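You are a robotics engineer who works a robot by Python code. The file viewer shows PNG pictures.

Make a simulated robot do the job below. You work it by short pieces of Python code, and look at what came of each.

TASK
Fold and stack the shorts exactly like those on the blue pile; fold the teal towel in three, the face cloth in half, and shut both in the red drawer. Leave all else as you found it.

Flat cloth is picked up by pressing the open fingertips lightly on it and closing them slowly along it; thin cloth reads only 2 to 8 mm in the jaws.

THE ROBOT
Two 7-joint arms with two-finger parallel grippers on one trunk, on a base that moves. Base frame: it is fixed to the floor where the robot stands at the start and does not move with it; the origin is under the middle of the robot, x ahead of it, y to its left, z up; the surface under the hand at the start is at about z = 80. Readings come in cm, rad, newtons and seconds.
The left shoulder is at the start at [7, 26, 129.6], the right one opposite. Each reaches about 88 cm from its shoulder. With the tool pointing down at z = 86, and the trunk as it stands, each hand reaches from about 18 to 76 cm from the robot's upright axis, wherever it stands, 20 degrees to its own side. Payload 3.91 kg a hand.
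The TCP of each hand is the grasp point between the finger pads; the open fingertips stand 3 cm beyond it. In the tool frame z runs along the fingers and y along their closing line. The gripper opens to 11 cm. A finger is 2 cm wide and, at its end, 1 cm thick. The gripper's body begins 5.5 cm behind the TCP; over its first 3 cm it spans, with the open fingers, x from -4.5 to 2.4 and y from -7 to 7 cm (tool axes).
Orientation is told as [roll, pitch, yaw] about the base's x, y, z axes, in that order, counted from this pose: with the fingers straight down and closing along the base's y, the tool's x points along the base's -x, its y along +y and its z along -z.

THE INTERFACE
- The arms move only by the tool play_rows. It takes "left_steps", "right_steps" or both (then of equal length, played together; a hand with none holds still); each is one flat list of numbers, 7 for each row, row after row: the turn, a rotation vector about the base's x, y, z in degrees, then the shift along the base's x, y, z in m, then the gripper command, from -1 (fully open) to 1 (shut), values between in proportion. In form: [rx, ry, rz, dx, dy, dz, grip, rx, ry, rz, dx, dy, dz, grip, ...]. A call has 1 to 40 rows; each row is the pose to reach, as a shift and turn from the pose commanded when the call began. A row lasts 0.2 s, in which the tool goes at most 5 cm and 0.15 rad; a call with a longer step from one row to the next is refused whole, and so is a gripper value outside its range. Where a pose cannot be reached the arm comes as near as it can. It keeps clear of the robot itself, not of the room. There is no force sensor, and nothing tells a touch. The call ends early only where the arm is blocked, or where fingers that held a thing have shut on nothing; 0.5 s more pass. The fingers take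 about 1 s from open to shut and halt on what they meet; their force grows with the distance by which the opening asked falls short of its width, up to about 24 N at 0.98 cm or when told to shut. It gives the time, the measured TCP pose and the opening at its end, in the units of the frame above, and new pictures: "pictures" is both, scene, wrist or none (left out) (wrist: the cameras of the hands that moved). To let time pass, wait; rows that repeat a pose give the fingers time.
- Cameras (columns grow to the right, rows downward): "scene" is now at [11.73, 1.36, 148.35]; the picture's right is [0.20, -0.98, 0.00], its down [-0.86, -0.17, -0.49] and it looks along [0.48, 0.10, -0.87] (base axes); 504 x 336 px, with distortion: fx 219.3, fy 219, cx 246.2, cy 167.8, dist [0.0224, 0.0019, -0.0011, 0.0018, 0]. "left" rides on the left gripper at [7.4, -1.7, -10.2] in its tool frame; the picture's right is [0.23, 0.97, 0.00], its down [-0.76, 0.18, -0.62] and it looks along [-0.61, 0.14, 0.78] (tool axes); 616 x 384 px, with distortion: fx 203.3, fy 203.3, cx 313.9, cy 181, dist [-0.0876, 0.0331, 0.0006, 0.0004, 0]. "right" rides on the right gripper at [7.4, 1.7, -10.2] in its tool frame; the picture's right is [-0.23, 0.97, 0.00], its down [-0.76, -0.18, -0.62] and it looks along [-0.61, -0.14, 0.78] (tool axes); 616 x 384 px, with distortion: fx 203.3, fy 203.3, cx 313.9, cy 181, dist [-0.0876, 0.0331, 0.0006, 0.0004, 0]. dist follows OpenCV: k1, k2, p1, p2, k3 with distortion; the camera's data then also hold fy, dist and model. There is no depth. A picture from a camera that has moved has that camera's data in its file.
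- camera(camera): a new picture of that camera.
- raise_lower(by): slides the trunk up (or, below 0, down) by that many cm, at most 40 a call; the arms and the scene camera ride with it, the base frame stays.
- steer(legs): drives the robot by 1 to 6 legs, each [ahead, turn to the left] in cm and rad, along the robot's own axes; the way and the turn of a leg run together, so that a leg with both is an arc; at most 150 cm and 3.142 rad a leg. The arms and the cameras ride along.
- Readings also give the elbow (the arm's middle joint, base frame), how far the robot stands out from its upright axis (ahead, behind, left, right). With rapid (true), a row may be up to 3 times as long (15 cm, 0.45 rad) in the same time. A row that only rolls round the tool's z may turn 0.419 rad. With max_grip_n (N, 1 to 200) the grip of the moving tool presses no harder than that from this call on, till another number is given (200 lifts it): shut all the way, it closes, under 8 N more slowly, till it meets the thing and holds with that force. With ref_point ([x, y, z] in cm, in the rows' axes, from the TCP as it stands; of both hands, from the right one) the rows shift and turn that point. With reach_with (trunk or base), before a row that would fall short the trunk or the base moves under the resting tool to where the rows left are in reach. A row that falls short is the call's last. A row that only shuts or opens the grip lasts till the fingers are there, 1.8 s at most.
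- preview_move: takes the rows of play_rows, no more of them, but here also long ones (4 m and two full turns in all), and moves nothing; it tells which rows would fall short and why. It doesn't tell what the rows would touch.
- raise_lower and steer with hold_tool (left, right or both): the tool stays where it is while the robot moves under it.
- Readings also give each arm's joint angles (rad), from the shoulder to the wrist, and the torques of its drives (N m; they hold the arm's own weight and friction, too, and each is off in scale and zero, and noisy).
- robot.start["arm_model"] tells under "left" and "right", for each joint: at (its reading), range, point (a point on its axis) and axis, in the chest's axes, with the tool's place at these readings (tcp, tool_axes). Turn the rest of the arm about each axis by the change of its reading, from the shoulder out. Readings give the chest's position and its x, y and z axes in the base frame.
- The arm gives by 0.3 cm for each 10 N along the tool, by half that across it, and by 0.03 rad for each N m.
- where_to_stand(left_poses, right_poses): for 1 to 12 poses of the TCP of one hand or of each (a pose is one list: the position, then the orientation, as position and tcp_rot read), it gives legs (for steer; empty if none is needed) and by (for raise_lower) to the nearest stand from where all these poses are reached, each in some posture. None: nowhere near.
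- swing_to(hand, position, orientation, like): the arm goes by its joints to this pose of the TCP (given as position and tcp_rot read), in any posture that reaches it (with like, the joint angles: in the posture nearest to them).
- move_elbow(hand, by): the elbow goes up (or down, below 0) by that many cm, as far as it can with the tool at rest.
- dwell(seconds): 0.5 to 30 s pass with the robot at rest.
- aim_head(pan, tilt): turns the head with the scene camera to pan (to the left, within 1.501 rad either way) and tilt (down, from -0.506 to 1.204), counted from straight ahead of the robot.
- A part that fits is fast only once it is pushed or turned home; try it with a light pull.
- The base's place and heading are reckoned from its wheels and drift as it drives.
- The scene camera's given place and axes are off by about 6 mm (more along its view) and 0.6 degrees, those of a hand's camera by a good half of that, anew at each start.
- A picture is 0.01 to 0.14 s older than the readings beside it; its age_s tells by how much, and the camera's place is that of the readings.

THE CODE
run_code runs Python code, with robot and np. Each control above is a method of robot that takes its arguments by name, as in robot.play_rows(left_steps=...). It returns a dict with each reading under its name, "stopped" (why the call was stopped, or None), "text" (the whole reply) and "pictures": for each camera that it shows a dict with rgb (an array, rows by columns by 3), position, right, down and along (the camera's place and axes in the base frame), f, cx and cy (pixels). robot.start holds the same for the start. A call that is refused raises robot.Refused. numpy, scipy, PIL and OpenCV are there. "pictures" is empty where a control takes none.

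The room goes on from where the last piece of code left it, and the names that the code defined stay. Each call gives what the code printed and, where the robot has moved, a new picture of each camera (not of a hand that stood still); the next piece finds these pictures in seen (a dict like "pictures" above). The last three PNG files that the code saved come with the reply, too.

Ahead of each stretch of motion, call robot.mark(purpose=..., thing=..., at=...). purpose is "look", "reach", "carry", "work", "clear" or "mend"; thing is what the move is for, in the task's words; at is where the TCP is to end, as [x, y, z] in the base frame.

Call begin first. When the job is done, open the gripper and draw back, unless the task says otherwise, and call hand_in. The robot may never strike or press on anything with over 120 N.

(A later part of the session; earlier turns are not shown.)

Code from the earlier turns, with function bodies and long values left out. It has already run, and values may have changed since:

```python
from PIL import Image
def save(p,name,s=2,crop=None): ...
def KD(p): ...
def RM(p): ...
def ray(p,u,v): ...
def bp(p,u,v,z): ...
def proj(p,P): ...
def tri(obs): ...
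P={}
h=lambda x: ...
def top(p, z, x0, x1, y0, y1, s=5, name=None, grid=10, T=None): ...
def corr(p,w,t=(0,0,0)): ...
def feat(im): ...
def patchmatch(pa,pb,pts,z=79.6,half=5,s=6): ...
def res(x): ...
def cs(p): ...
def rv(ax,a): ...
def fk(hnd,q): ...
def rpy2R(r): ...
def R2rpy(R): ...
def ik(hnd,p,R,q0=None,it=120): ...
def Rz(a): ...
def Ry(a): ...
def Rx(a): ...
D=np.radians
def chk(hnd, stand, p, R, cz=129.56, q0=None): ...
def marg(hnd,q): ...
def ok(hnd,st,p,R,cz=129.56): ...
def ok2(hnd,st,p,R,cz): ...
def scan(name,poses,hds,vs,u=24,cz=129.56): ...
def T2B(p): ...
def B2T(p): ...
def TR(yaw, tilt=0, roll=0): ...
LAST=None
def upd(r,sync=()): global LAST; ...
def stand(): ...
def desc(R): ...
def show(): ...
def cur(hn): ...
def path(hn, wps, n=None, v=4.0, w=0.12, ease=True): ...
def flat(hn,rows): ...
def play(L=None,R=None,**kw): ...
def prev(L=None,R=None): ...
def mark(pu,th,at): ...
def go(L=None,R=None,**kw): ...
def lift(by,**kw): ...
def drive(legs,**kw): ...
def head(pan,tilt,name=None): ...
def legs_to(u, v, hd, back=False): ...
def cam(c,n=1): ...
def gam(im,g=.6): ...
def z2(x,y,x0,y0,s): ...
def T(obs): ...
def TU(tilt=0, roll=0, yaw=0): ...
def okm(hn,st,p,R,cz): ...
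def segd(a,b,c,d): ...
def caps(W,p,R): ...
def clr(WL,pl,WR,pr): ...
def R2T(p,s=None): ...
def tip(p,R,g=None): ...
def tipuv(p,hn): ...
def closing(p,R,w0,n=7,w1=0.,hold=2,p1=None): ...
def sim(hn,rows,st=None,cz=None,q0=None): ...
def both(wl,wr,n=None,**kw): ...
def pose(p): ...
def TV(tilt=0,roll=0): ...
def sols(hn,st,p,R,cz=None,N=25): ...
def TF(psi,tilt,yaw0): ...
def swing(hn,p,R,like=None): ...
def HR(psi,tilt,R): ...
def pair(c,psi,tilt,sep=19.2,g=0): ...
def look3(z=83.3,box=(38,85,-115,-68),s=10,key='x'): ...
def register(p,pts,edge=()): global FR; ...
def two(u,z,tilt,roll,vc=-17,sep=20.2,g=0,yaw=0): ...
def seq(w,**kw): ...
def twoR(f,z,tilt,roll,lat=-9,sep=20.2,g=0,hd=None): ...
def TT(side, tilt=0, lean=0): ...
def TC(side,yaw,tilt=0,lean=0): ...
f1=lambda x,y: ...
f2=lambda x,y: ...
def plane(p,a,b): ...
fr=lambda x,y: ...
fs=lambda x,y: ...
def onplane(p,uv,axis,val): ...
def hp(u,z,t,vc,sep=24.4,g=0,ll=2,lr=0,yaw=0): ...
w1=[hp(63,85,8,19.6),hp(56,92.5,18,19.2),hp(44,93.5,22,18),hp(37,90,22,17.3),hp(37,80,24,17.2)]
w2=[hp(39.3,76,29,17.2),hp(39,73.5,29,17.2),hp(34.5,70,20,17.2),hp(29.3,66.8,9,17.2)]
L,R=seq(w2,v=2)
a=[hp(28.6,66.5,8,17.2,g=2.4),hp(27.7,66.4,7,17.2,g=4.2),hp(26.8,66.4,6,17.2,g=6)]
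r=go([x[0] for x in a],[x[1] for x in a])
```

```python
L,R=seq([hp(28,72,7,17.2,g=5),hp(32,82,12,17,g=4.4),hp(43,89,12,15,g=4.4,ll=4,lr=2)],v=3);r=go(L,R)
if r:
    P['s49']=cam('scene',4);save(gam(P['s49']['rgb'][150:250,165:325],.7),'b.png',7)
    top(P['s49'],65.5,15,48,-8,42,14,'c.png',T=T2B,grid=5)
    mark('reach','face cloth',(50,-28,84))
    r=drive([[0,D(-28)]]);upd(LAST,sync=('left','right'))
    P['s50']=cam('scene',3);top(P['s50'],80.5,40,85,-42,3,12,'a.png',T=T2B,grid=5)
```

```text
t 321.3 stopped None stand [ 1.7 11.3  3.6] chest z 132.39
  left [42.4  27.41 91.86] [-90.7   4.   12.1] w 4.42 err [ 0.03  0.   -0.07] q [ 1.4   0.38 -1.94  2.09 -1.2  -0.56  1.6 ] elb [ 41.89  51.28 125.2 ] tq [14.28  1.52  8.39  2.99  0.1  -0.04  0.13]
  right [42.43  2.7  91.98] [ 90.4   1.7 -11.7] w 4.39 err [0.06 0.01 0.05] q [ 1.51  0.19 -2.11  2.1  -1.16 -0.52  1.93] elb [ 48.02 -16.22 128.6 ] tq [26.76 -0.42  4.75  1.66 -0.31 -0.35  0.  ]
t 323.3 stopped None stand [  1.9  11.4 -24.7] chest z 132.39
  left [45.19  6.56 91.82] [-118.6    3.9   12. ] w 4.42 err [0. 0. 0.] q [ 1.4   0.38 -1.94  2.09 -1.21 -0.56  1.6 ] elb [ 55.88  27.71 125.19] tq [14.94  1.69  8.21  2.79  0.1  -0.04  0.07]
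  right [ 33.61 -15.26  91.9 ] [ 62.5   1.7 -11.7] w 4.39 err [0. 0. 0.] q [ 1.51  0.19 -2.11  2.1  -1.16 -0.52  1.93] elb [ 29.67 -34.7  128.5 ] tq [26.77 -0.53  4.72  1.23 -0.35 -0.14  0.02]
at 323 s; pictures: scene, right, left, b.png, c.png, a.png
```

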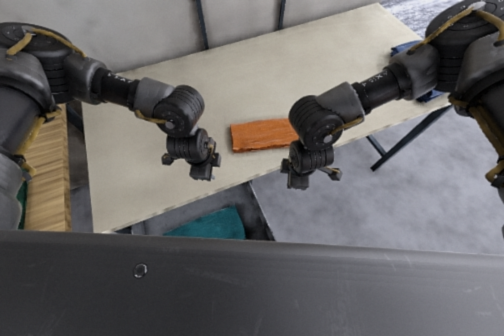

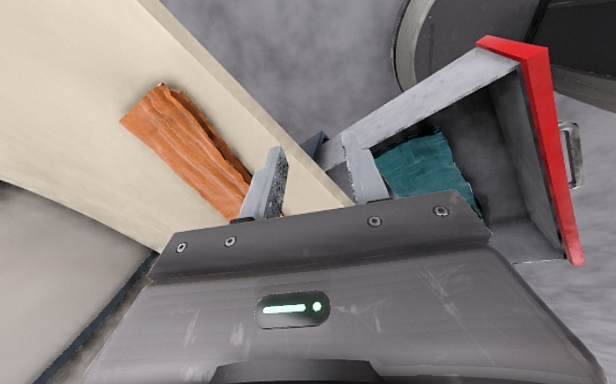

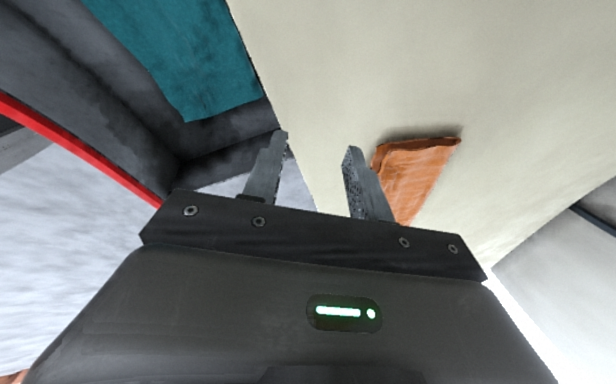

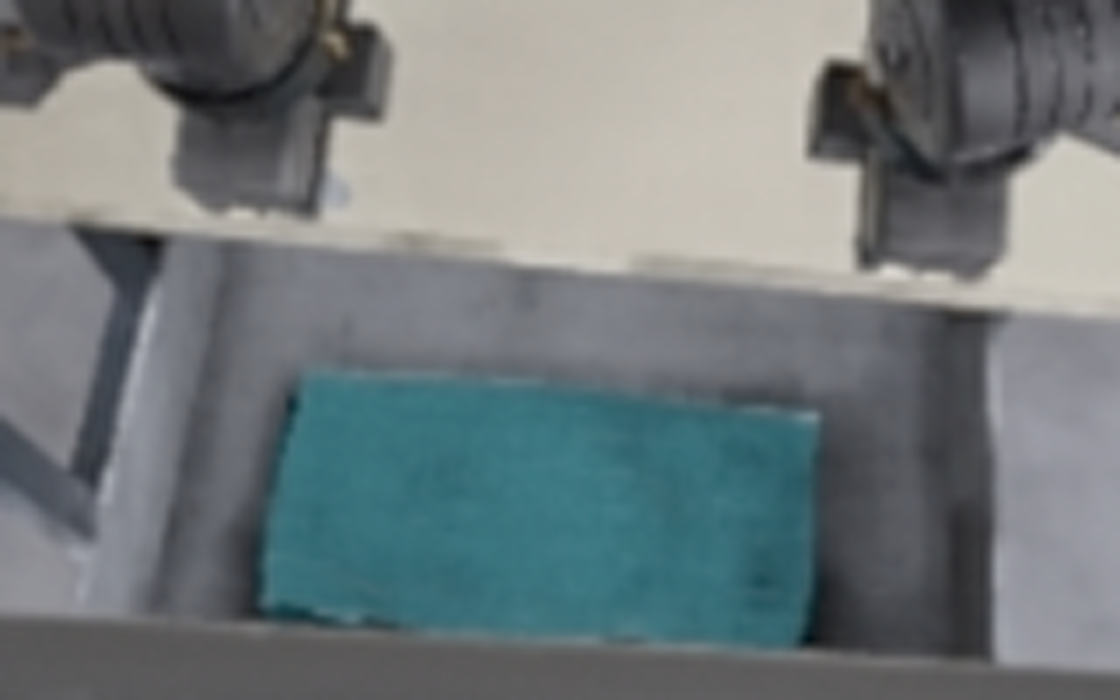

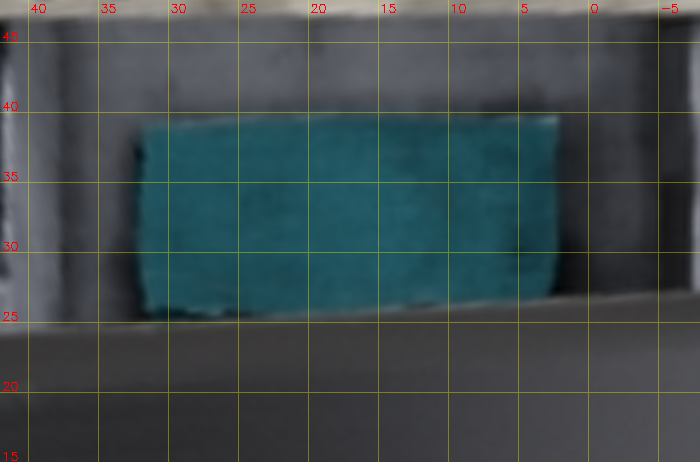

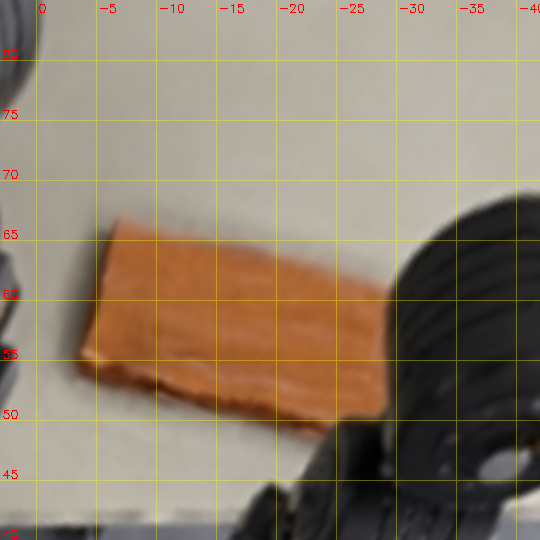

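```python
YW=-13.8
n_=np.array([np.cos(D(YW)),np.sin(D(YW)),0]);t_=np.array([-n_[1],n_[0],0])
cl=np.array([54,-3.5,0])+2*n_-2.4*t_;cr=np.array([47.8,-29.8,0])+2*n_+2.4*t_
L,R=both([tip(cl+[0,0,86],TC('left',YW,5,3),4.8)],[tip(cr+[0,0,86],TC('right',YW,5,2),4.8)])
r=go(L,R)
if r: look3(z=80.6,box=(40,72,-38,3),s=11,key='51')
```

```text
t 325.2 stopped None stand [  1.9  11.4 -24.7] chest z 132.48
  left [55.12 -6.18 88.98] [-104.2    3.1    4.9] w 4.71 err [-0.03 -0.08 -0.  ] q [ 1.36  0.1  -1.85  1.25 -1.15 -0.18  1.34] elb [ 52.86  17.61 123.8 ] tq [18.68  0.64  8.75  0.86  0.08  0.12  0.19]
  right [ 50.05 -28.11  88.94] [76.2  2.1 -4.9] w 4.68 err [ 0.02 -0.12 -0.05] q [ 1.49  0.23 -2.13  1.22 -0.92  0.07  0.87] elb [ 28.78 -35.91 127.7 ] tq [34.09 -0.28  4.83 -0.75  0.34 -0.15  0.02]
at 325 s; pictures: scene, right, left, a.png
```

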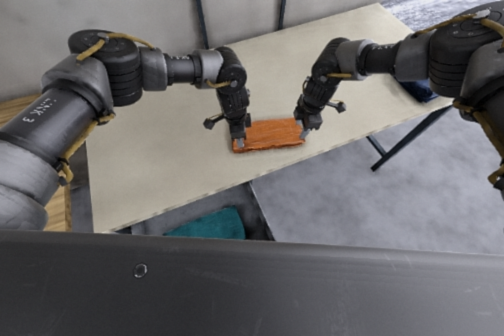

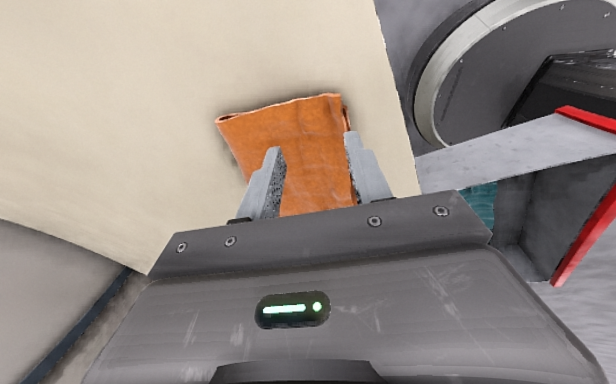

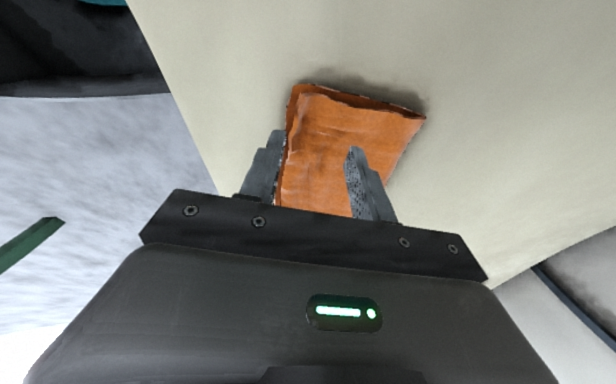

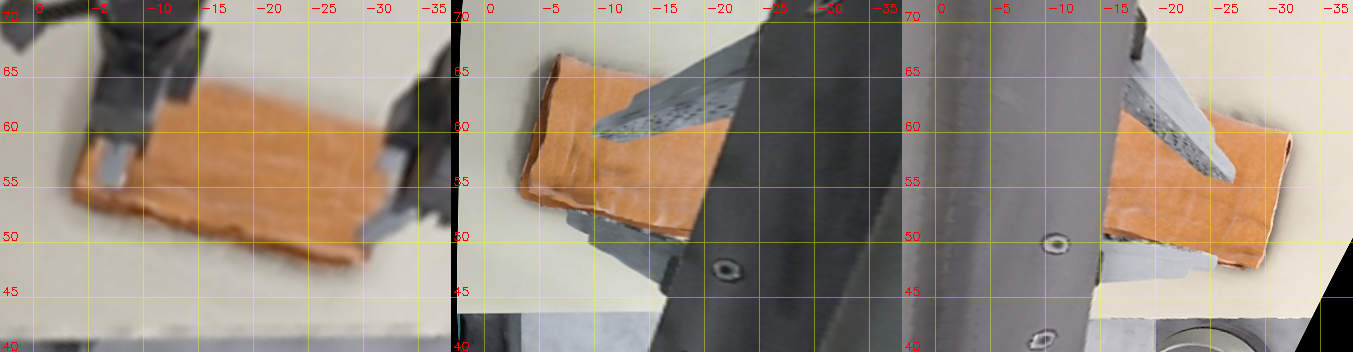

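```python
cl=np.array([54,-3.3,0])+1.9*n_-2.7*t_;cr=np.array([47.5,-29.4,0])+2*n_+2.3*t_
RL=TC('left',YW,2,2);RR=TC('right',YW,2,1)
pl=cl+[0,0,80.1];pr=cr+[0,0,80.1]
L,R=both([tip(pl+[0,0,3],RL,4.8),tip(pl,RL,4.8)],[tip(pr+[0,0,3],RR,4.8),tip(pr,RR,4.8)],v=1.8)
r=go(L,R)
if r:
    mark('work','face cloth',cr+[0,0,83])
    r=go(closing(pl,RL,4.8,n=6,hold=1,p1=pl-[0,0,.08]),closing(pr,RR,4.8,n=6,hold=1,p1=pr-[0,0,.08]))
SEP=np.linalg.norm(cl-cr);print(SEP,(cl+cr)/2)
```

```text
t 326.7 stopped None stand [  1.9  11.4 -24.7] chest z 132.45
  left [55.07 -6.29 83.52] [-104.     2.     2.6] w 4.73 err [-0.05 -0.04  0.42] q [ 1.28  0.02 -1.92  1.03 -1.07 -0.11  1.23] elb [ 50.78  15.52 120.5 ] tq [14.56 -0.75  5.92  1.23  0.2   0.52  0.17]
  right [ 49.87 -27.72  83.55] [76.1  0.8 -2.2] w 4.68 err [-0.   -0.05  0.45] q [ 1.38  0.12 -2.2   1.01 -0.87  0.15  0.83] elb [ 30.02 -32.4  123.6 ] tq [27.02 -0.4   3.02 -0.29  0.04  0.2   0.02]
t 329.7 stopped None stand [  1.9  11.4 -24.7] chest z 132.42
  left [55.07 -6.36 83.57] [-104.     2.3    2.7] w 0.96 err [-0.05 -0.11  0.55] q [ 1.28  0.02 -1.92  1.04 -1.07 -0.11  1.22] elb [ 50.78  15.52 120.5 ] tq [12.83  0.55  4.81  1.6  -0.51  0.81  0.1 ]
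  right [ 49.91 -27.68  83.53] [76.2  1.1 -2.3] w 0.88 err [ 0.04 -0.01  0.51] q [ 1.38  0.13 -2.2   1.01 -0.87  0.15  0.82] elb [ 29.95 -32.53 123.6 ] tq [27.07  0.47  2.27 -1.01 -0.33 -0.18 -0.01]
21.897076249710942 [ 52.6  -17.01   0.  ]
at 330 s; pictures: scene, right, left
```

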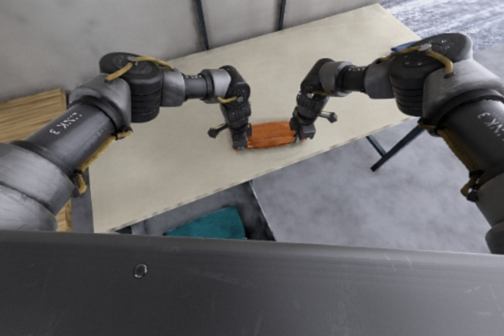

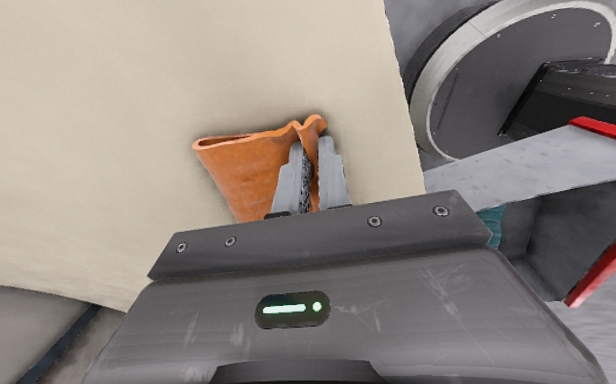

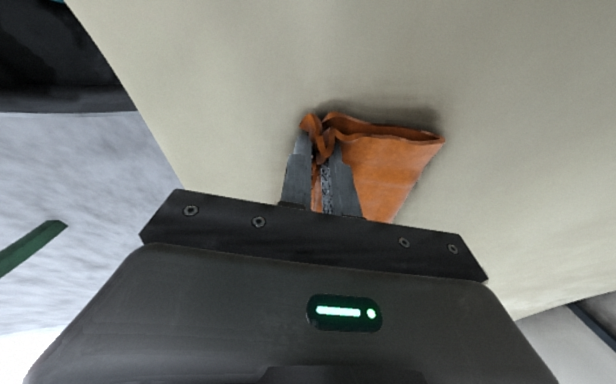

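```python
mark('carry','face cloth',(30,6,71))
S=SEP-.1
w=[hp(51.8,84.5,7,-16.8,S,yaw=-13.8,lr=1),hp(48,90.5,16,-12,S,yaw=-19,lr=1),hp(42,92,20,-4,S,yaw=-27,lr=1)]
L,R=seq(w,v=2.5);r=go(L,R)
if r:
    r=drive([[0,D(28)]]);upd(LAST,sync=('left','right'))
    P['s52']=cam('scene',3);P['l52']=cam('left',2);P['r52']=cam('right',2)
    a=[top(P[k],65.5,15,50,-8,42,9,T=T2B,grid=5) for k in ('s52','l52','r52')];Image.fromarray(gam(np.hstack(a),.7)).save('a.png')
```

```text
t 332.8 stopped None stand [  1.9  11.4 -24.7] chest z 132.35
  left [46.09  6.2  94.87] [-117.7    2.1   19.9] w 0.86 err [ 0.01 -0.07  0.05] q [ 1.55  0.28 -2.09  2.2  -1.2  -0.65  1.83] elb [ 55.86  23.95 130.2 ] tq [14.63  1.55  7.35  1.99 -0.49 -0.13  0.07]
  right [ 36.13 -13.36  94.82] [ 63.5   0.9 -20. ] w 0.81 err [ 0.01 -0.07  0.  ] q [ 1.59  0.04 -2.13  2.13 -1.24 -0.58  2.13] elb [ 32.44 -29.69 131.6 ] tq [25.89  1.1   4.5   0.78 -0.83 -0.13 -0.03]
t 335.1 stopped None stand [ 1.4 11.5  3.9] chest z 132.35
  left [43.24 27.77 94.89] [-89.5   2.   20. ] w 0.86 err [0. 0. 0.] q [ 1.55  0.28 -2.09  2.2  -1.2  -0.66  1.83] elb [ 43.47  48.1  130.2 ] tq [15.47  1.67  7.01  2.42 -0.4  -0.02  0.18]
  right [43.76  5.81 94.79] [ 91.7   1.  -20. ] w 0.78 err [0. 0. 0.] q [ 1.59  0.04 -2.13  2.13 -1.25 -0.58  2.13] elb [ 48.32 -10.28 131.6 ] tq [26.46  0.59  4.39  1.17 -0.74 -0.37 -0.12]
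at 335 s; pictures: scene, right, left, a.png
```

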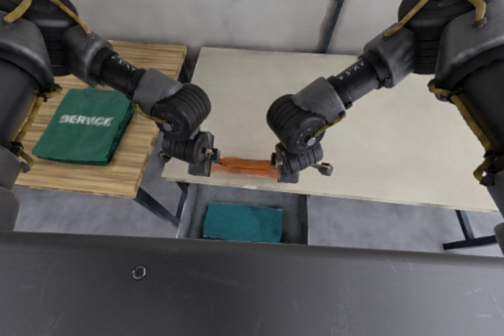

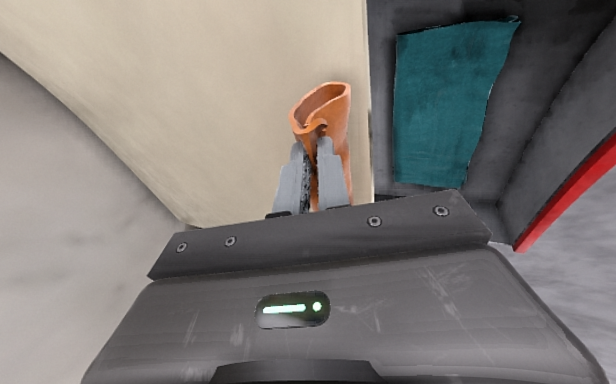

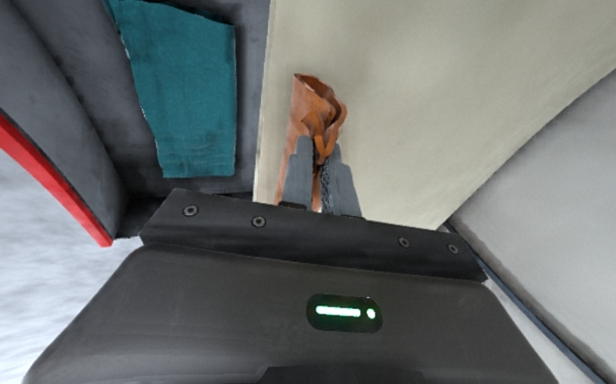

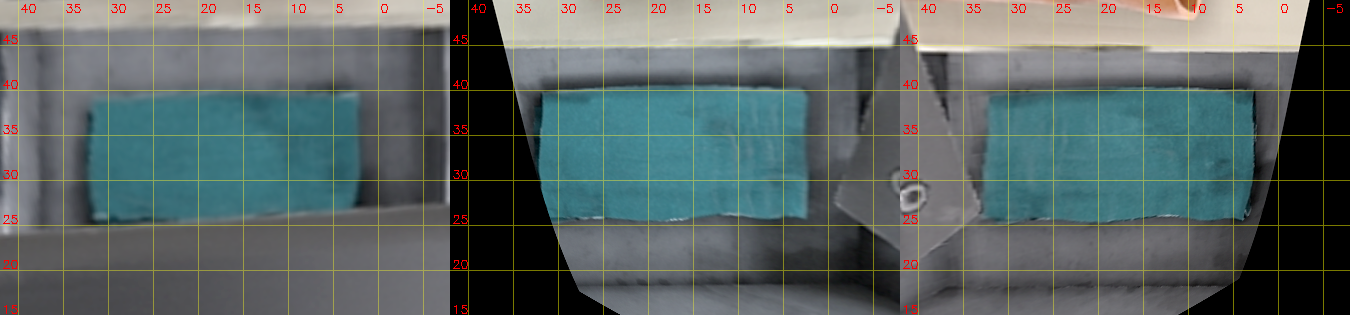

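```python
w=[hp(37.5,88,22,17.3,S,lr=1),hp(37,80,24,17.4,S,lr=1),hp(39,75.5,28,17.4,S,lr=1),hp(38,73,26,17.4,S,lr=1),hp(34,70,18,17.4,S,lr=1),hp(30.5,67.6,9,17.4,S,lr=1)]
L,R=seq(w,v=2.2);r=go(L,R)
if r:
    look3(z=66.3,box=(15,48,-6,40),s=10,key='53')
    save(gam(np.hstack([P['l53']['rgb'][:230,170:470],P['r53']['rgb'][:230,160:460]]),.6),'b.png',2.3)
```

```text
t 339.5 stopped None stand [ 1.4 11.5  3.8] chest z 132.42
  left [30.01 28.46 70.57] [-90.1   1.9   9.1] w 0.86 err [-0.02  0.06  0.01] q [ 0.89  0.38 -2.12  1.75 -0.7  -0.89  1.09] elb [ 33.03  51.22 108.3 ] tq [9.97 1.58 5.31 5.41 0.05 0.22 0.09]
  right [30.03  6.51 70.55] [90.4  1.1 -9.2] w 0.73 err [-0.01  0.06 -0.01] q [ 0.9   0.08 -2.17  1.63 -0.93 -0.87  1.58] elb [ 38.98 -12.57 107.4 ] tq [18.79 -2.68  3.46  3.32 -0.01 -0.07 -0.05]
at 339 s; pictures: scene, right, left, a.png, b.png
```

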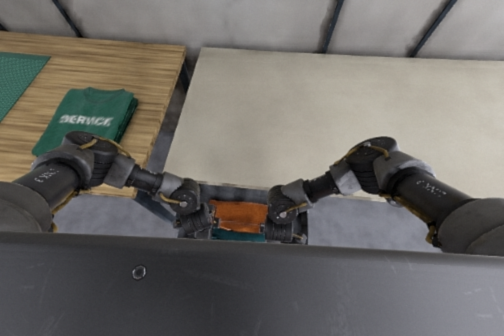

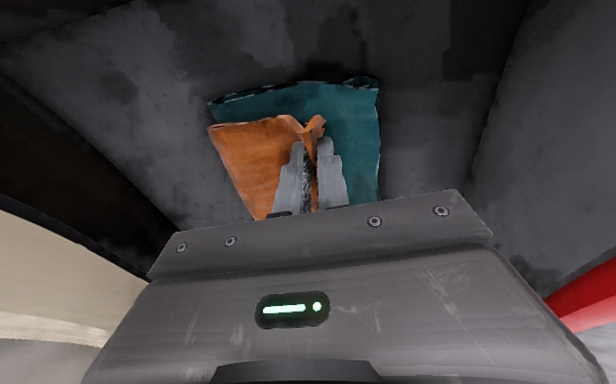

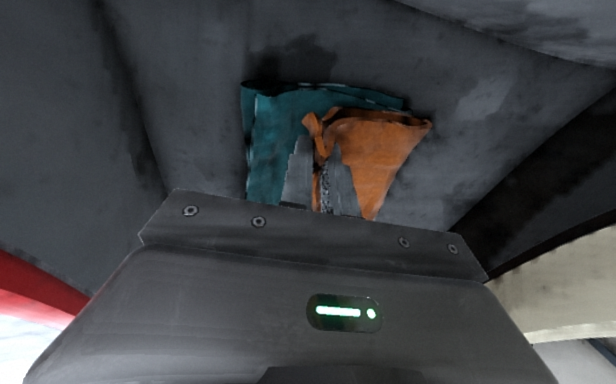

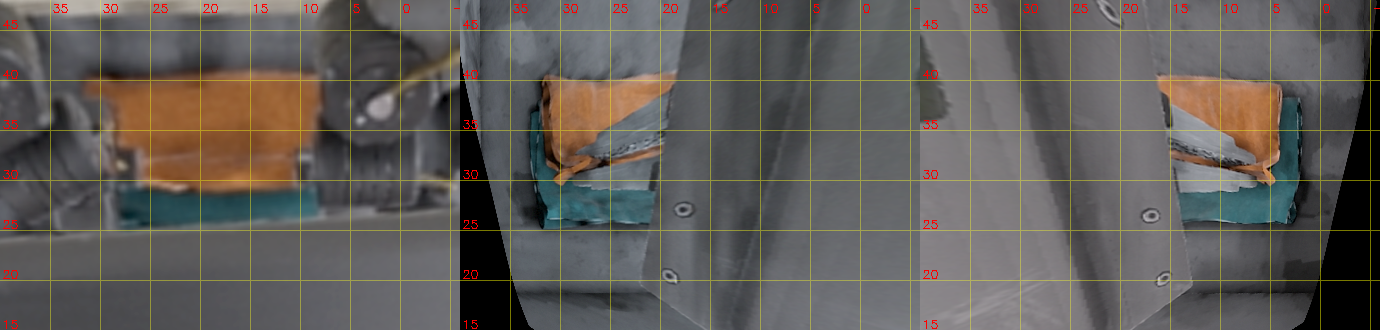

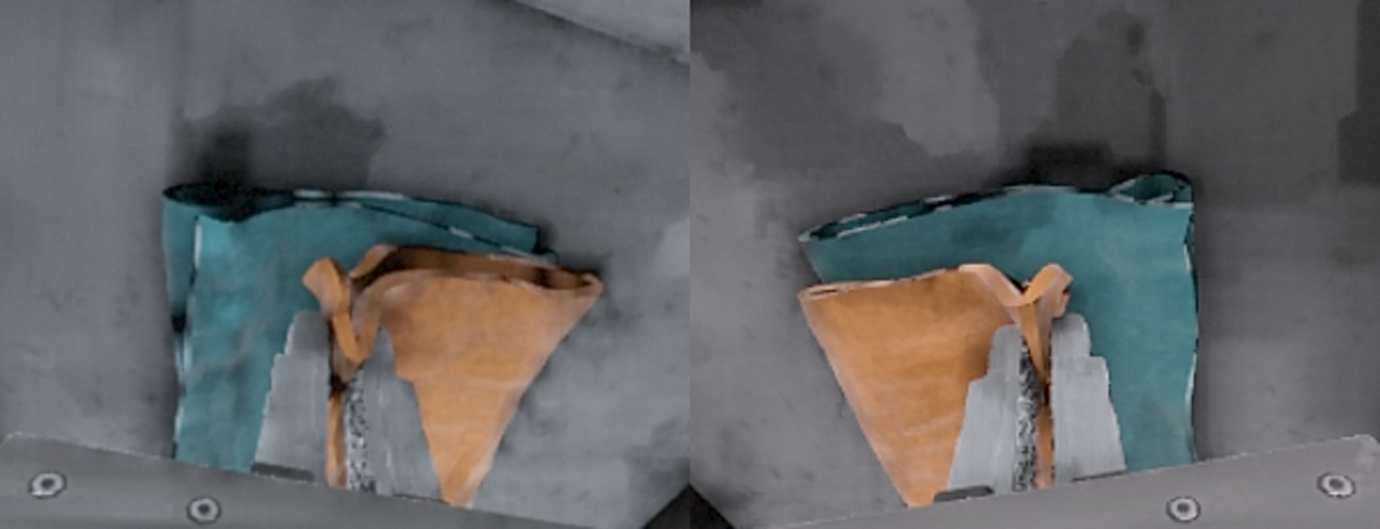

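```python
a=[hp(29.9,67.4,8,17.3,S,lr=1),hp(29.4,67.2,8,17.3,S,lr=1),hp(28.7,67.2,8,17.3,S,g=2.3,lr=1),hp(27.9,67.2,7,17.3,S,g=4,lr=1),hp(27.1,67.2,6,17.3,S,g=5.6,lr=1)]
mark('clear','face cloth',(30,6,86))
r=go([x[0] for x in a],[x[1] for x in a])
P['l54']=cam('left',2);P['r54']=cam('right',2)
save(gam(np.hstack([P['l54']['rgb'][:230,170:470],P['r54']['rgb'][:230,160:460]]),.6),'b.png',2.3)
```

```text
t 340.8 stopped None stand [ 1.4 11.5  3.8] chest z 132.42
  left [26.7  28.37 70.25] [-90.1   1.8   6.2] w 5.59 err [-0.09  0.07  0.07] q [ 0.84  0.38 -2.11  1.78 -0.74 -0.9   1.13] elb [ 31.98  51.22 107.2 ] tq [9.02 1.33 5.64 5.73 0.03 0.16 0.17]
  right [26.75  6.45 70.17] [90.3  1.2 -6.1] w 5.59 err [-0.04  0.1  -0.01] q [ 0.85  0.08 -2.16  1.66 -0.95 -0.87  1.6 ] elb [ 37.87 -12.7  106.2 ] tq [17.7  -3.96  3.81  3.47 -0.14 -0.24  0.02]
at 341 s; pictures: scene, right, left, b.png
```

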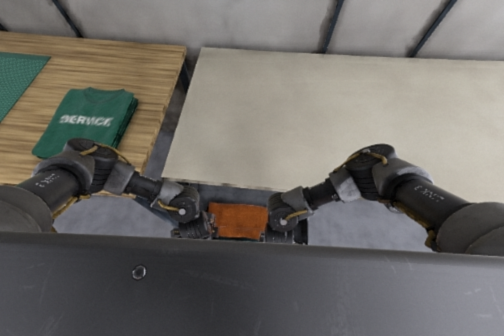

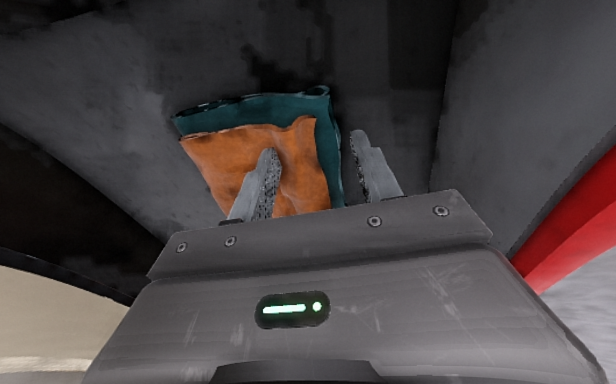

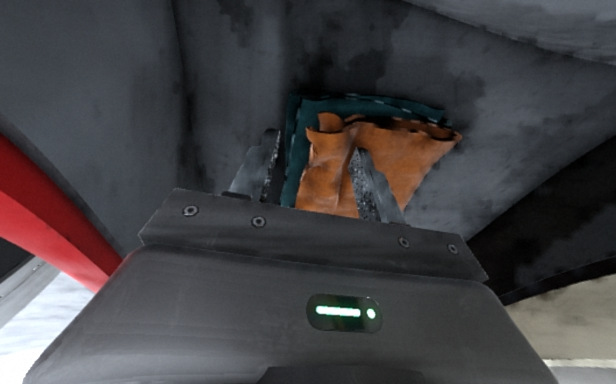

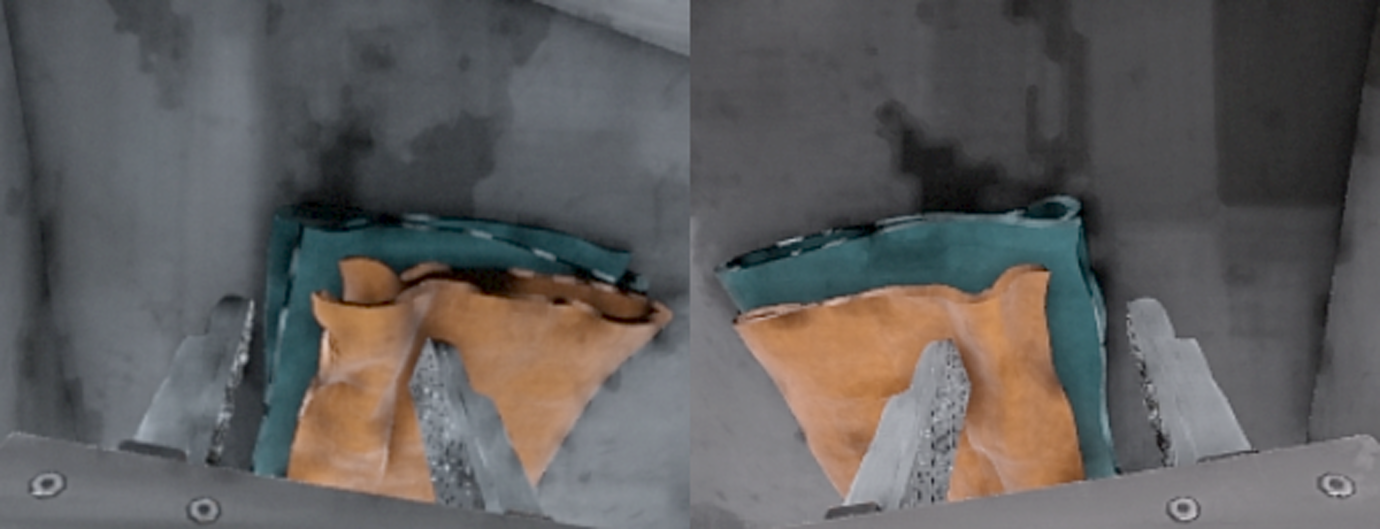

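```python
L,R=seq([hp(27.5,72,7,17.3,S,g=5.6,lr=1),hp(31,82,14,17.3,30,g=5,lr=1)],v=3);r=go(L,R)
if r:
    look3(z=66.5,box=(18,46,-6,40),s=10,key='55')
    save(gam(np.hstack([P['l55']['rgb'][:230,200:440],P['r55']['rgb'][:230,190:430]]),.6),'b.png',3)
```

```text
t 343.1 stopped None stand [ 1.4 11.5  3.8] chest z 132.3
  left [30.25 32.45 84.93] [-90.4   2.   13.9] w 4.99 err [-0.02  0.05  0.02] q [ 1.19  0.39 -2.17  2.28 -1.24 -0.99  1.81] elb [ 38.69  52.19 117.3 ] tq [10.92  1.47  5.32  4.86 -0.22  0.02  0.09]
  right [30.28  2.33 84.99] [ 90.    0.8 -13.8] w 4.99 err [0.01 0.08 0.08] q [ 1.29 -0.12 -2.37  2.21 -1.32 -0.84  2.5 ] elb [ 45.21  -5.16 119.8 ] tq [20.42 -2.42  3.37  2.81 -0.57 -0.13 -0.05]
at 343 s; pictures: scene, right, left, a.png, b.png
```

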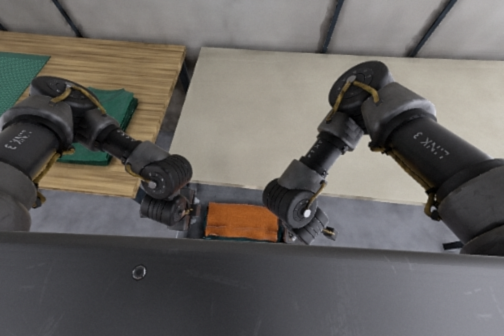

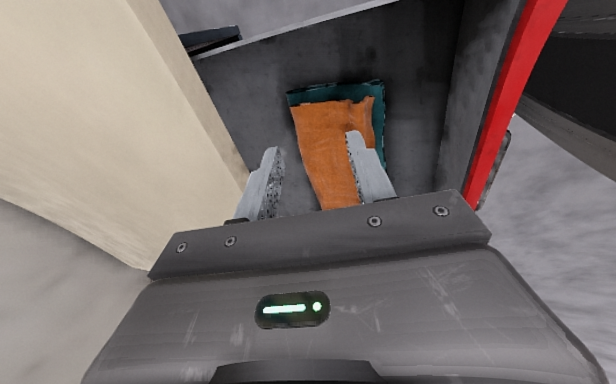

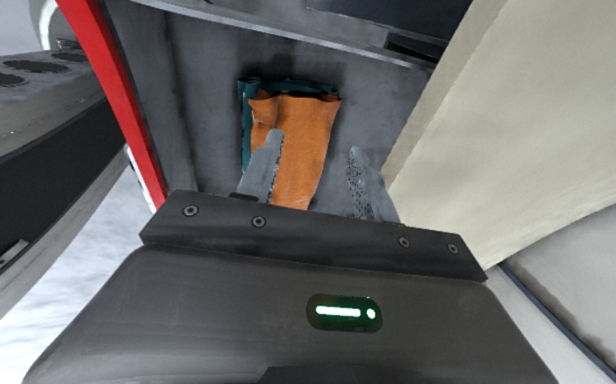

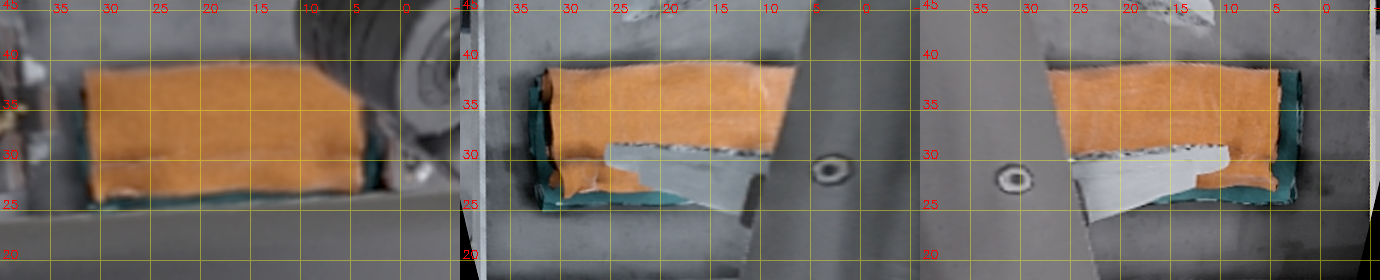

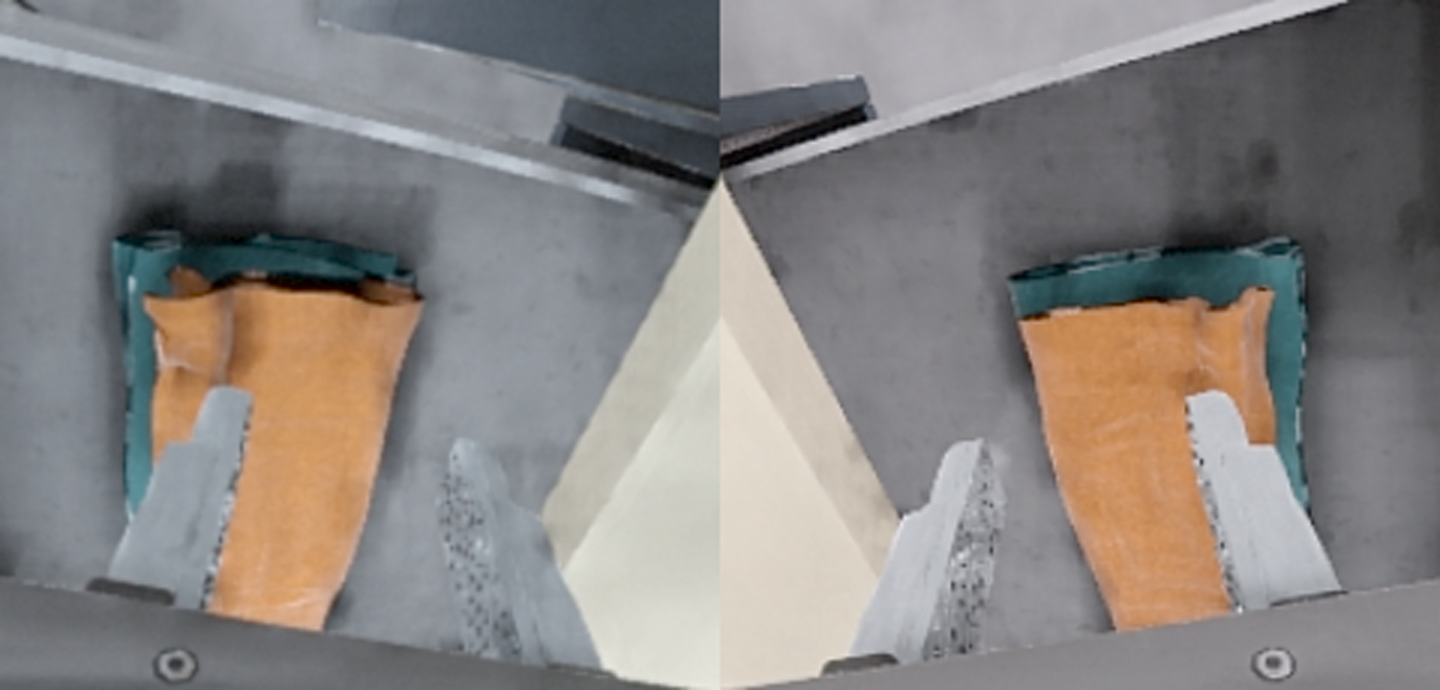

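```python
show()
p=robot.camera(camera='scene')
from PIL import Image
Image.fromarray(p['pictures']['scene']['rgb']).resize((1008,672)).save('s.png')
print(p['text'])
```

```text
t 343.1 stopped None stand [ 1.4 11.5  3.8] chest z 132.3
  left [30.25 32.45 84.93] [-90.4   2.   13.9] w 4.99 err [-0.02  0.05  0.02] q [ 1.19  0.39 -2.17  2.28 -1.24 -0.99  1.81] elb [ 38.69  52.19 117.3 ] tq [10.92  1.47  5.32  4.86 -0.22  0.02  0.09]
  right [30.28  2.33 84.99] [ 90.    0.8 -13.8] w 4.99 err [0.01 0.08 0.08] q [ 1.29 -0.12 -2.37  2.21 -1.32 -0.84  2.5 ] elb [ 45.21  -5.16 119.8 ] tq [20.42 -2.42  3.37  2.81 -0.57 -0.13 -0.05]
taken
at 343 s; pictures: s.png
```

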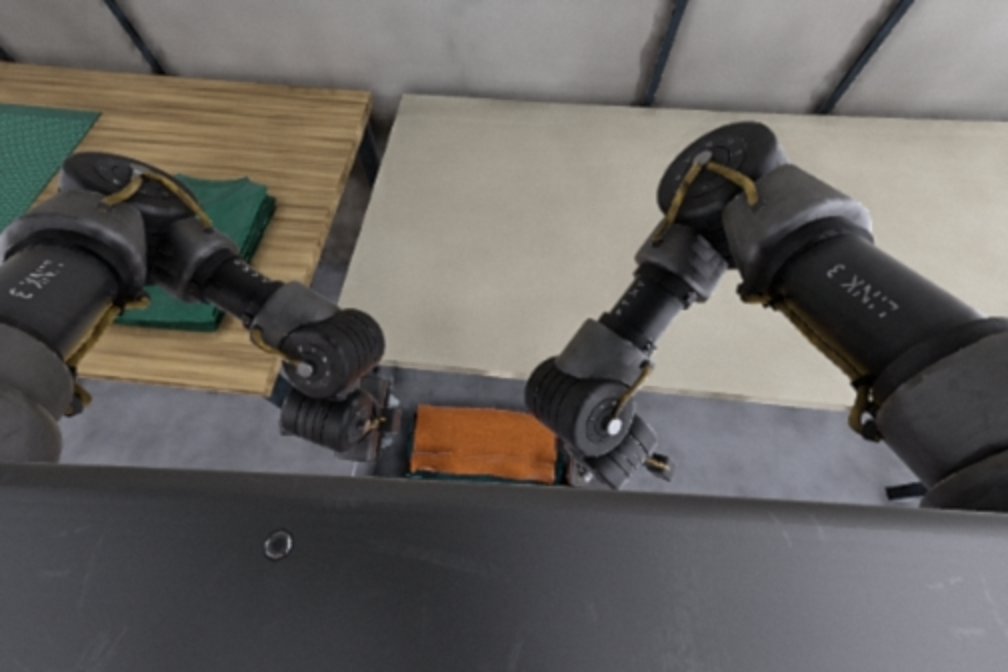

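```python
print([ (j['range']) for j in robot.start['arm_model']['left']['joints']] if 'joints' in robot.start['arm_model']['left'] else robot.start['arm_model']['left'])
print(LAST['text'])
pl=cam('left');pr=cam('right')
Image.fromarray(np.vstack([pl['rgb'],pr['rgb']])).resize((924,1152)).save('a.png')
```

```text
{'at': [0.18413, -0.05899, -0.37228, 1.80624, 0.02775, -2.0005, 0.35238], 'range': [[-1.15192, 2.96706], [-0.40143, 2.56563], [-2.56563, 2.56563], [0.03491, 2.51327], [-1.46608, 1.46608], [-2.00713, 2.00713], [-3.00197, 3.00197]], 'point': [[6.99, 18.78, 0.01], [6.99, 26.02, 0.01], [9.06, 25.35, -11.13], [16.73, 22.66, -36.53], [37.53, 14.34, -29.71], [44.15, 11.91, -26.49], [44.15, 11.92, -31.99]], 'axis': [[0.0, -1.0, 0.0], [0.9831, 0.0, 0.1832], [-0.1828, 0.059, 0.9814], [-0.3677, -0.9299, -0.0126], [-0.3905, 0.142, 0.9096], [-0.3441, -0.9389, -0.0011], [0.0008, -0.0015, 1.0]], 'slides': [False, False, False, False, False, False, False], 'tcp': [44.14, 11.94, -45.49], 'tool_axes': [[-1.0, -0.0011, 0.0008], [-0.0011, 1.0, 0.0015], [-0.0008, 0.0015, -1.0]]}
t: 343.1
left_position: [36.93, 22.43, 84.93]
left_tcp_rot: [0.243, -0.035, -1.871]
left_width: 4.99
left_joint angles: [1.189, 0.393, -2.171, 2.279, -1.236, -0.991, 1.808]
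left_joint torques: [10.92, 1.47, 5.32, 4.86, -0.22, 0.02, 0.09]
left_elbow: [50.7, 38.9, 117.3]
right_position: [28.27, -6.42, 84.99]
right_tcp_rot: [-0.241, -0.014, 1.279]
right_width: 4.99
right_joint angles: [1.29, -0.115, -2.367, 2.213, -1.319, -0.836, 2.505]
right_joint torques: [20.42, -2.42, 3.37, 2.81, -0.57, -0.13, -0.05]
right_elbow: [40.4, -17.9, 119.8]
left joints allow a turn about the tool's z of: [4.712, -1.222]
right joints allow a turn about the tool's z of: [0.524, -5.411]
trunk travel left (down, up): [-83.4, 10.6]
robot x, y, heading: [3.22, 10.72, -0.226]
stands out: [50.0, 28.0, 46.0, 32.0]
chest position: [3.58, 10.56, 132.3]
chest axes: [[0.9749, -0.2228, -0.0001], [0.2228, 0.9749, -0.0003], [0.0002, 0.0003, 1.0]]
head pan, tilt: [0.049, 1.098]
at 343 s; pictures: a.png
```

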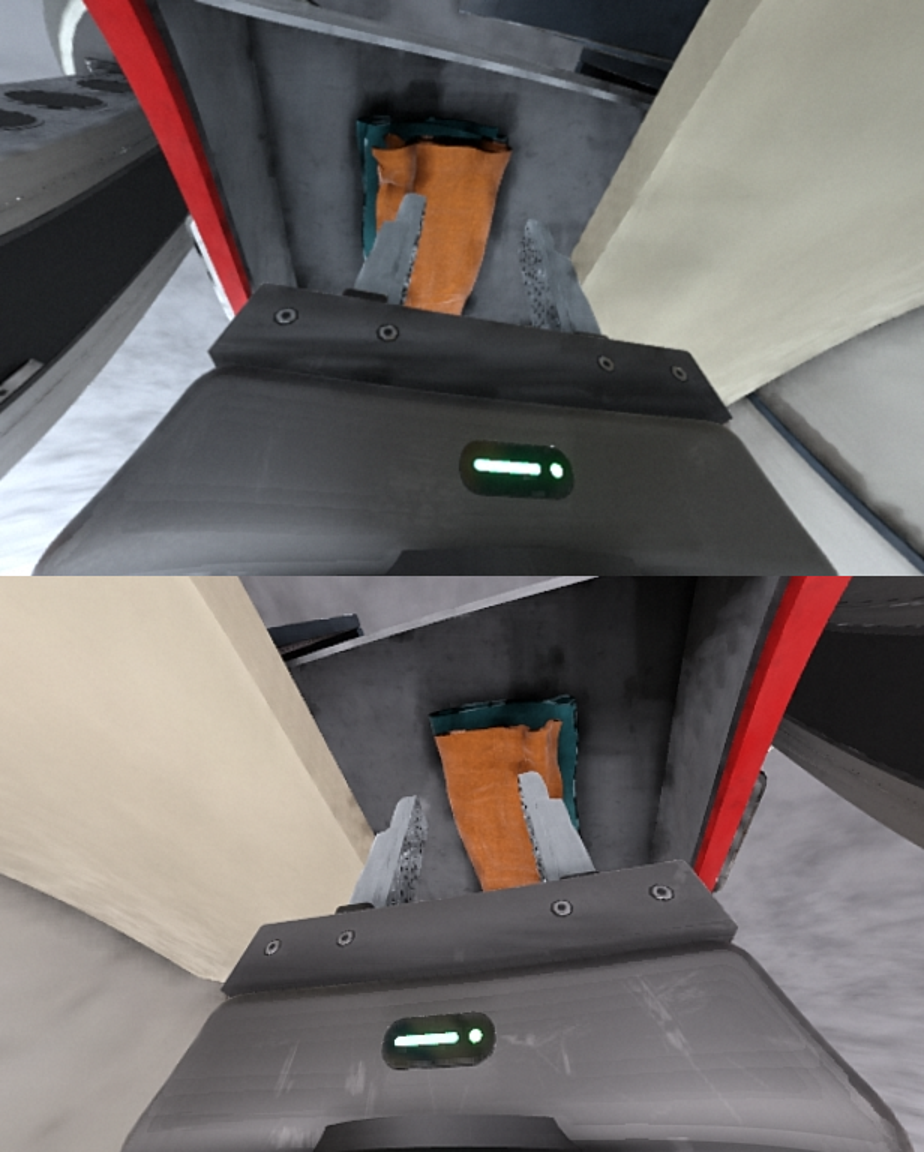

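```python
np.set_printoptions(precision=2,suppress=True,linewidth=160)
def track(hn,st,cz,R,q0,us,v=16.4,z=68.3):
    q=q0.copy();mm=9;eps=0;Ws=[]
    for u in us:
        p=tip((u,v,z),R)[0];q,ep,er,W=chk(hn,st,p,R,cz,q);mm=min(mm,marg(hn,q));eps=max(eps,ep+30*er);Ws.append(W)
    return q,mm,eps,Ws
us=np.linspace(12,41.5,9)
h0=stand()[2]
for hn in ('left','right'):
  qc=np.array(LAST[hn+'_joint angles'])
  for su in (-14,-20):
    for cz in (132.3,122):
      for tl,ln in ((55,8),(50,20)):
        st=(su,11.5+np.tan(h0)*(su-1.4),h0);R=TT(hn,tl,ln)
        S=sols(hn,st,tip((12,16.4,68.3),R)[0],R,cz,N=10)
        out=[]
        for m,q,W in S:
            q2,mm,eps,Ws=track(hn,st,cz,R,q,us)
            if eps<.5: out.append((np.abs(q-qc).sum(),mm,q,q2,W[3]))
        out.sort(key=lambda x:x[0])
        print(hn,su,cz,tl,ln,len(S),len(out),[(round(o[0],1),round(o[1],2),o[2],o[3],o[4]) for o in out[:1]])
```

```text
left -14 132.3 55 8 6 4 [(np.float64(8.1), np.float64(0.04), array([ 0.13,  0.18, -2.04,  1.3 ,  1.42, -0.66, -0.87]), array([ 0.53,  0.1 , -1.7 ,  0.94,  0.56, -0.61, -0.33]), array([-5.64, 41.1 , 94.71]))]
left -14 132.3 50 20 9 9 [(np.float64(7.3), np.float64(0.02), array([ 0.44,  0.18, -2.55,  1.42,  1.41, -0.85, -0.48]), array([ 0.81,  0.15, -2.2 ,  1.02,  0.41, -0.55,  0.27]), array([ 4.5 , 42.68, 97.21]))]
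left -14 122 55 8 10 5 [(np.float64(8.8), np.float64(0.03), array([-0.08,  0.27, -1.67,  1.83,  1.43, -0.5 , -1.48]), array([ 0.42,  0.22, -1.34,  1.44,  0.61, -0.79, -0.84]), array([-12.45,  43.9 ,  84.88]))]
left -14 122 50 20 9 6 [(np.float64(7.5), np.float64(0.12), array([ 0.18,  0.41, -1.95,  1.94,  1.34, -0.65, -1.19]), array([ 0.71,  0.38, -1.66,  1.5 ,  0.26, -0.71, -0.21]), array([-4.37, 49.7 , 86.54]))]
left -20 132.3 55 8 6 6 [(np.float64(7.4), np.float64(0.04), array([ 0.39,  0.12, -2.36,  1.26,  1.42, -0.95, -0.6 ]), array([ 0.69,  0.01, -1.9 ,  0.69,  0.37, -0.55,  0.04]), array([-2.49, 39.55, 96.51]))]
left -20 132.3 50 20 8 8 [(np.float64(6.7), np.float64(0.04), array([ 0.57,  0.19, -2.52,  1.42,  1.22, -0.88, -0.29]), array([ 0.82,  0.06, -2.17,  0.75,  0.3 , -0.36,  0.38]), array([ 2.88, 43.21, 99.37]))]
left -20 122 55 8 10 8 [(np.float64(8.4), np.float64(0.06), array([ 0.09,  0.28, -1.69,  1.8 ,  1.4 , -0.65, -1.4 ]), array([ 0.54,  0.19, -1.32,  1.27,  0.41, -0.74, -0.65]), array([-12.46,  44.11,  84.89]))]
left -20 122 50 20 8 6 [(np.float64(6.8), np.float64(0.02), array([ 0.52,  0.33, -2.27,  1.88,  1.45, -0.86, -0.92]), array([ 0.96,  0.29, -1.94,  1.3 ,  0.17, -0.61,  0.18]), array([ 1.1 , 47.76, 89.4 ]))]
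right -14 132.3 55 8 10 10 [(np.float64(4.9), np.float64(0.02), array([ 0.59, -0.29, -2.55,  1.27, -0.44, -1.7 ,  1.39]), array([ 0.86, -0.2 , -2.48,  0.83, -0.05, -0.98,  0.97]), array([ 11.58,  -1.39, 101.15]))]
right -14 132.3 50 20 6 6 [(np.float64(8.0), np.float64(0.07), array([ 0.37, -0.05, -2.5 ,  1.2 ,  1.39, -1.06, -0.41]), array([ 0.7 ,  0.05, -1.99,  0.92,  0.38, -0.64,  0.16]), array([  5.63, -10.37,  96.25]))]
right -14 122 55 8 10 10 [(np.float64(4.6), np.float64(0.03), array([ 0.69, -0.16, -2.32,  1.7 , -0.4 , -1.98,  1.14]), array([ 1.12, -0.1 , -2.31,  1.33, -0.36, -1.22,  1.14]), array([15.86, -5.17, 92.06]))]
right -14 122 50 20 8 8 [(np.float64(4.3), np.float64(0.02), array([ 0.87, -0.22, -2.55,  1.83, -0.3 , -1.81,  1.3 ]), array([ 1.06,  0.11, -2.25,  1.42,  0.21, -0.99,  0.53]), array([20.28, -3.25, 96.54]))]
right -20 132.3 55 8 9 9 [(np.float64(4.8), np.float64(0.02), array([ 0.69, -0.27, -2.55,  1.25, -0.34, -1.58,  1.31]), array([ 0.8 , -0.3 , -2.55,  0.42, -0.11, -0.68,  1.04]), array([  8.83,  -2.14, 102.98]))]
right -20 132.3 50 20 7 7 [(np.float64(7.4), np.float64(0.03), array([ 0.54, -0.05, -2.54,  1.24,  1.15, -1.13, -0.13]), array([ 0.74, -0.07, -2.01,  0.61,  0.25, -0.45,  0.33]), array([  5.57, -10.55,  98.64]))]
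right -20 122 55 8 10 10 [(np.float64(4.1), np.float64(0.03), array([ 0.7 , -0.1 , -2.09,  1.64, -0.82, -1.88,  1.35]), array([ 1.21, -0.25, -2.53,  1.11, -0.47, -0.94,  1.45]), array([11.01, -7.54, 92.31]))]
right -20 122 50 20 9 6 [(np.float64(8.6), np.float64(0.02), array([ 0.29,  0.12, -1.94,  1.68,  1.45, -0.87, -1.13]), array([ 0.65,  0.16, -1.43,  1.22,  0.21, -0.72, -0.29]), array([ -1.59, -16.31,  85.32]))]
at 343 s; pictures: none, as the robot has not moved
```

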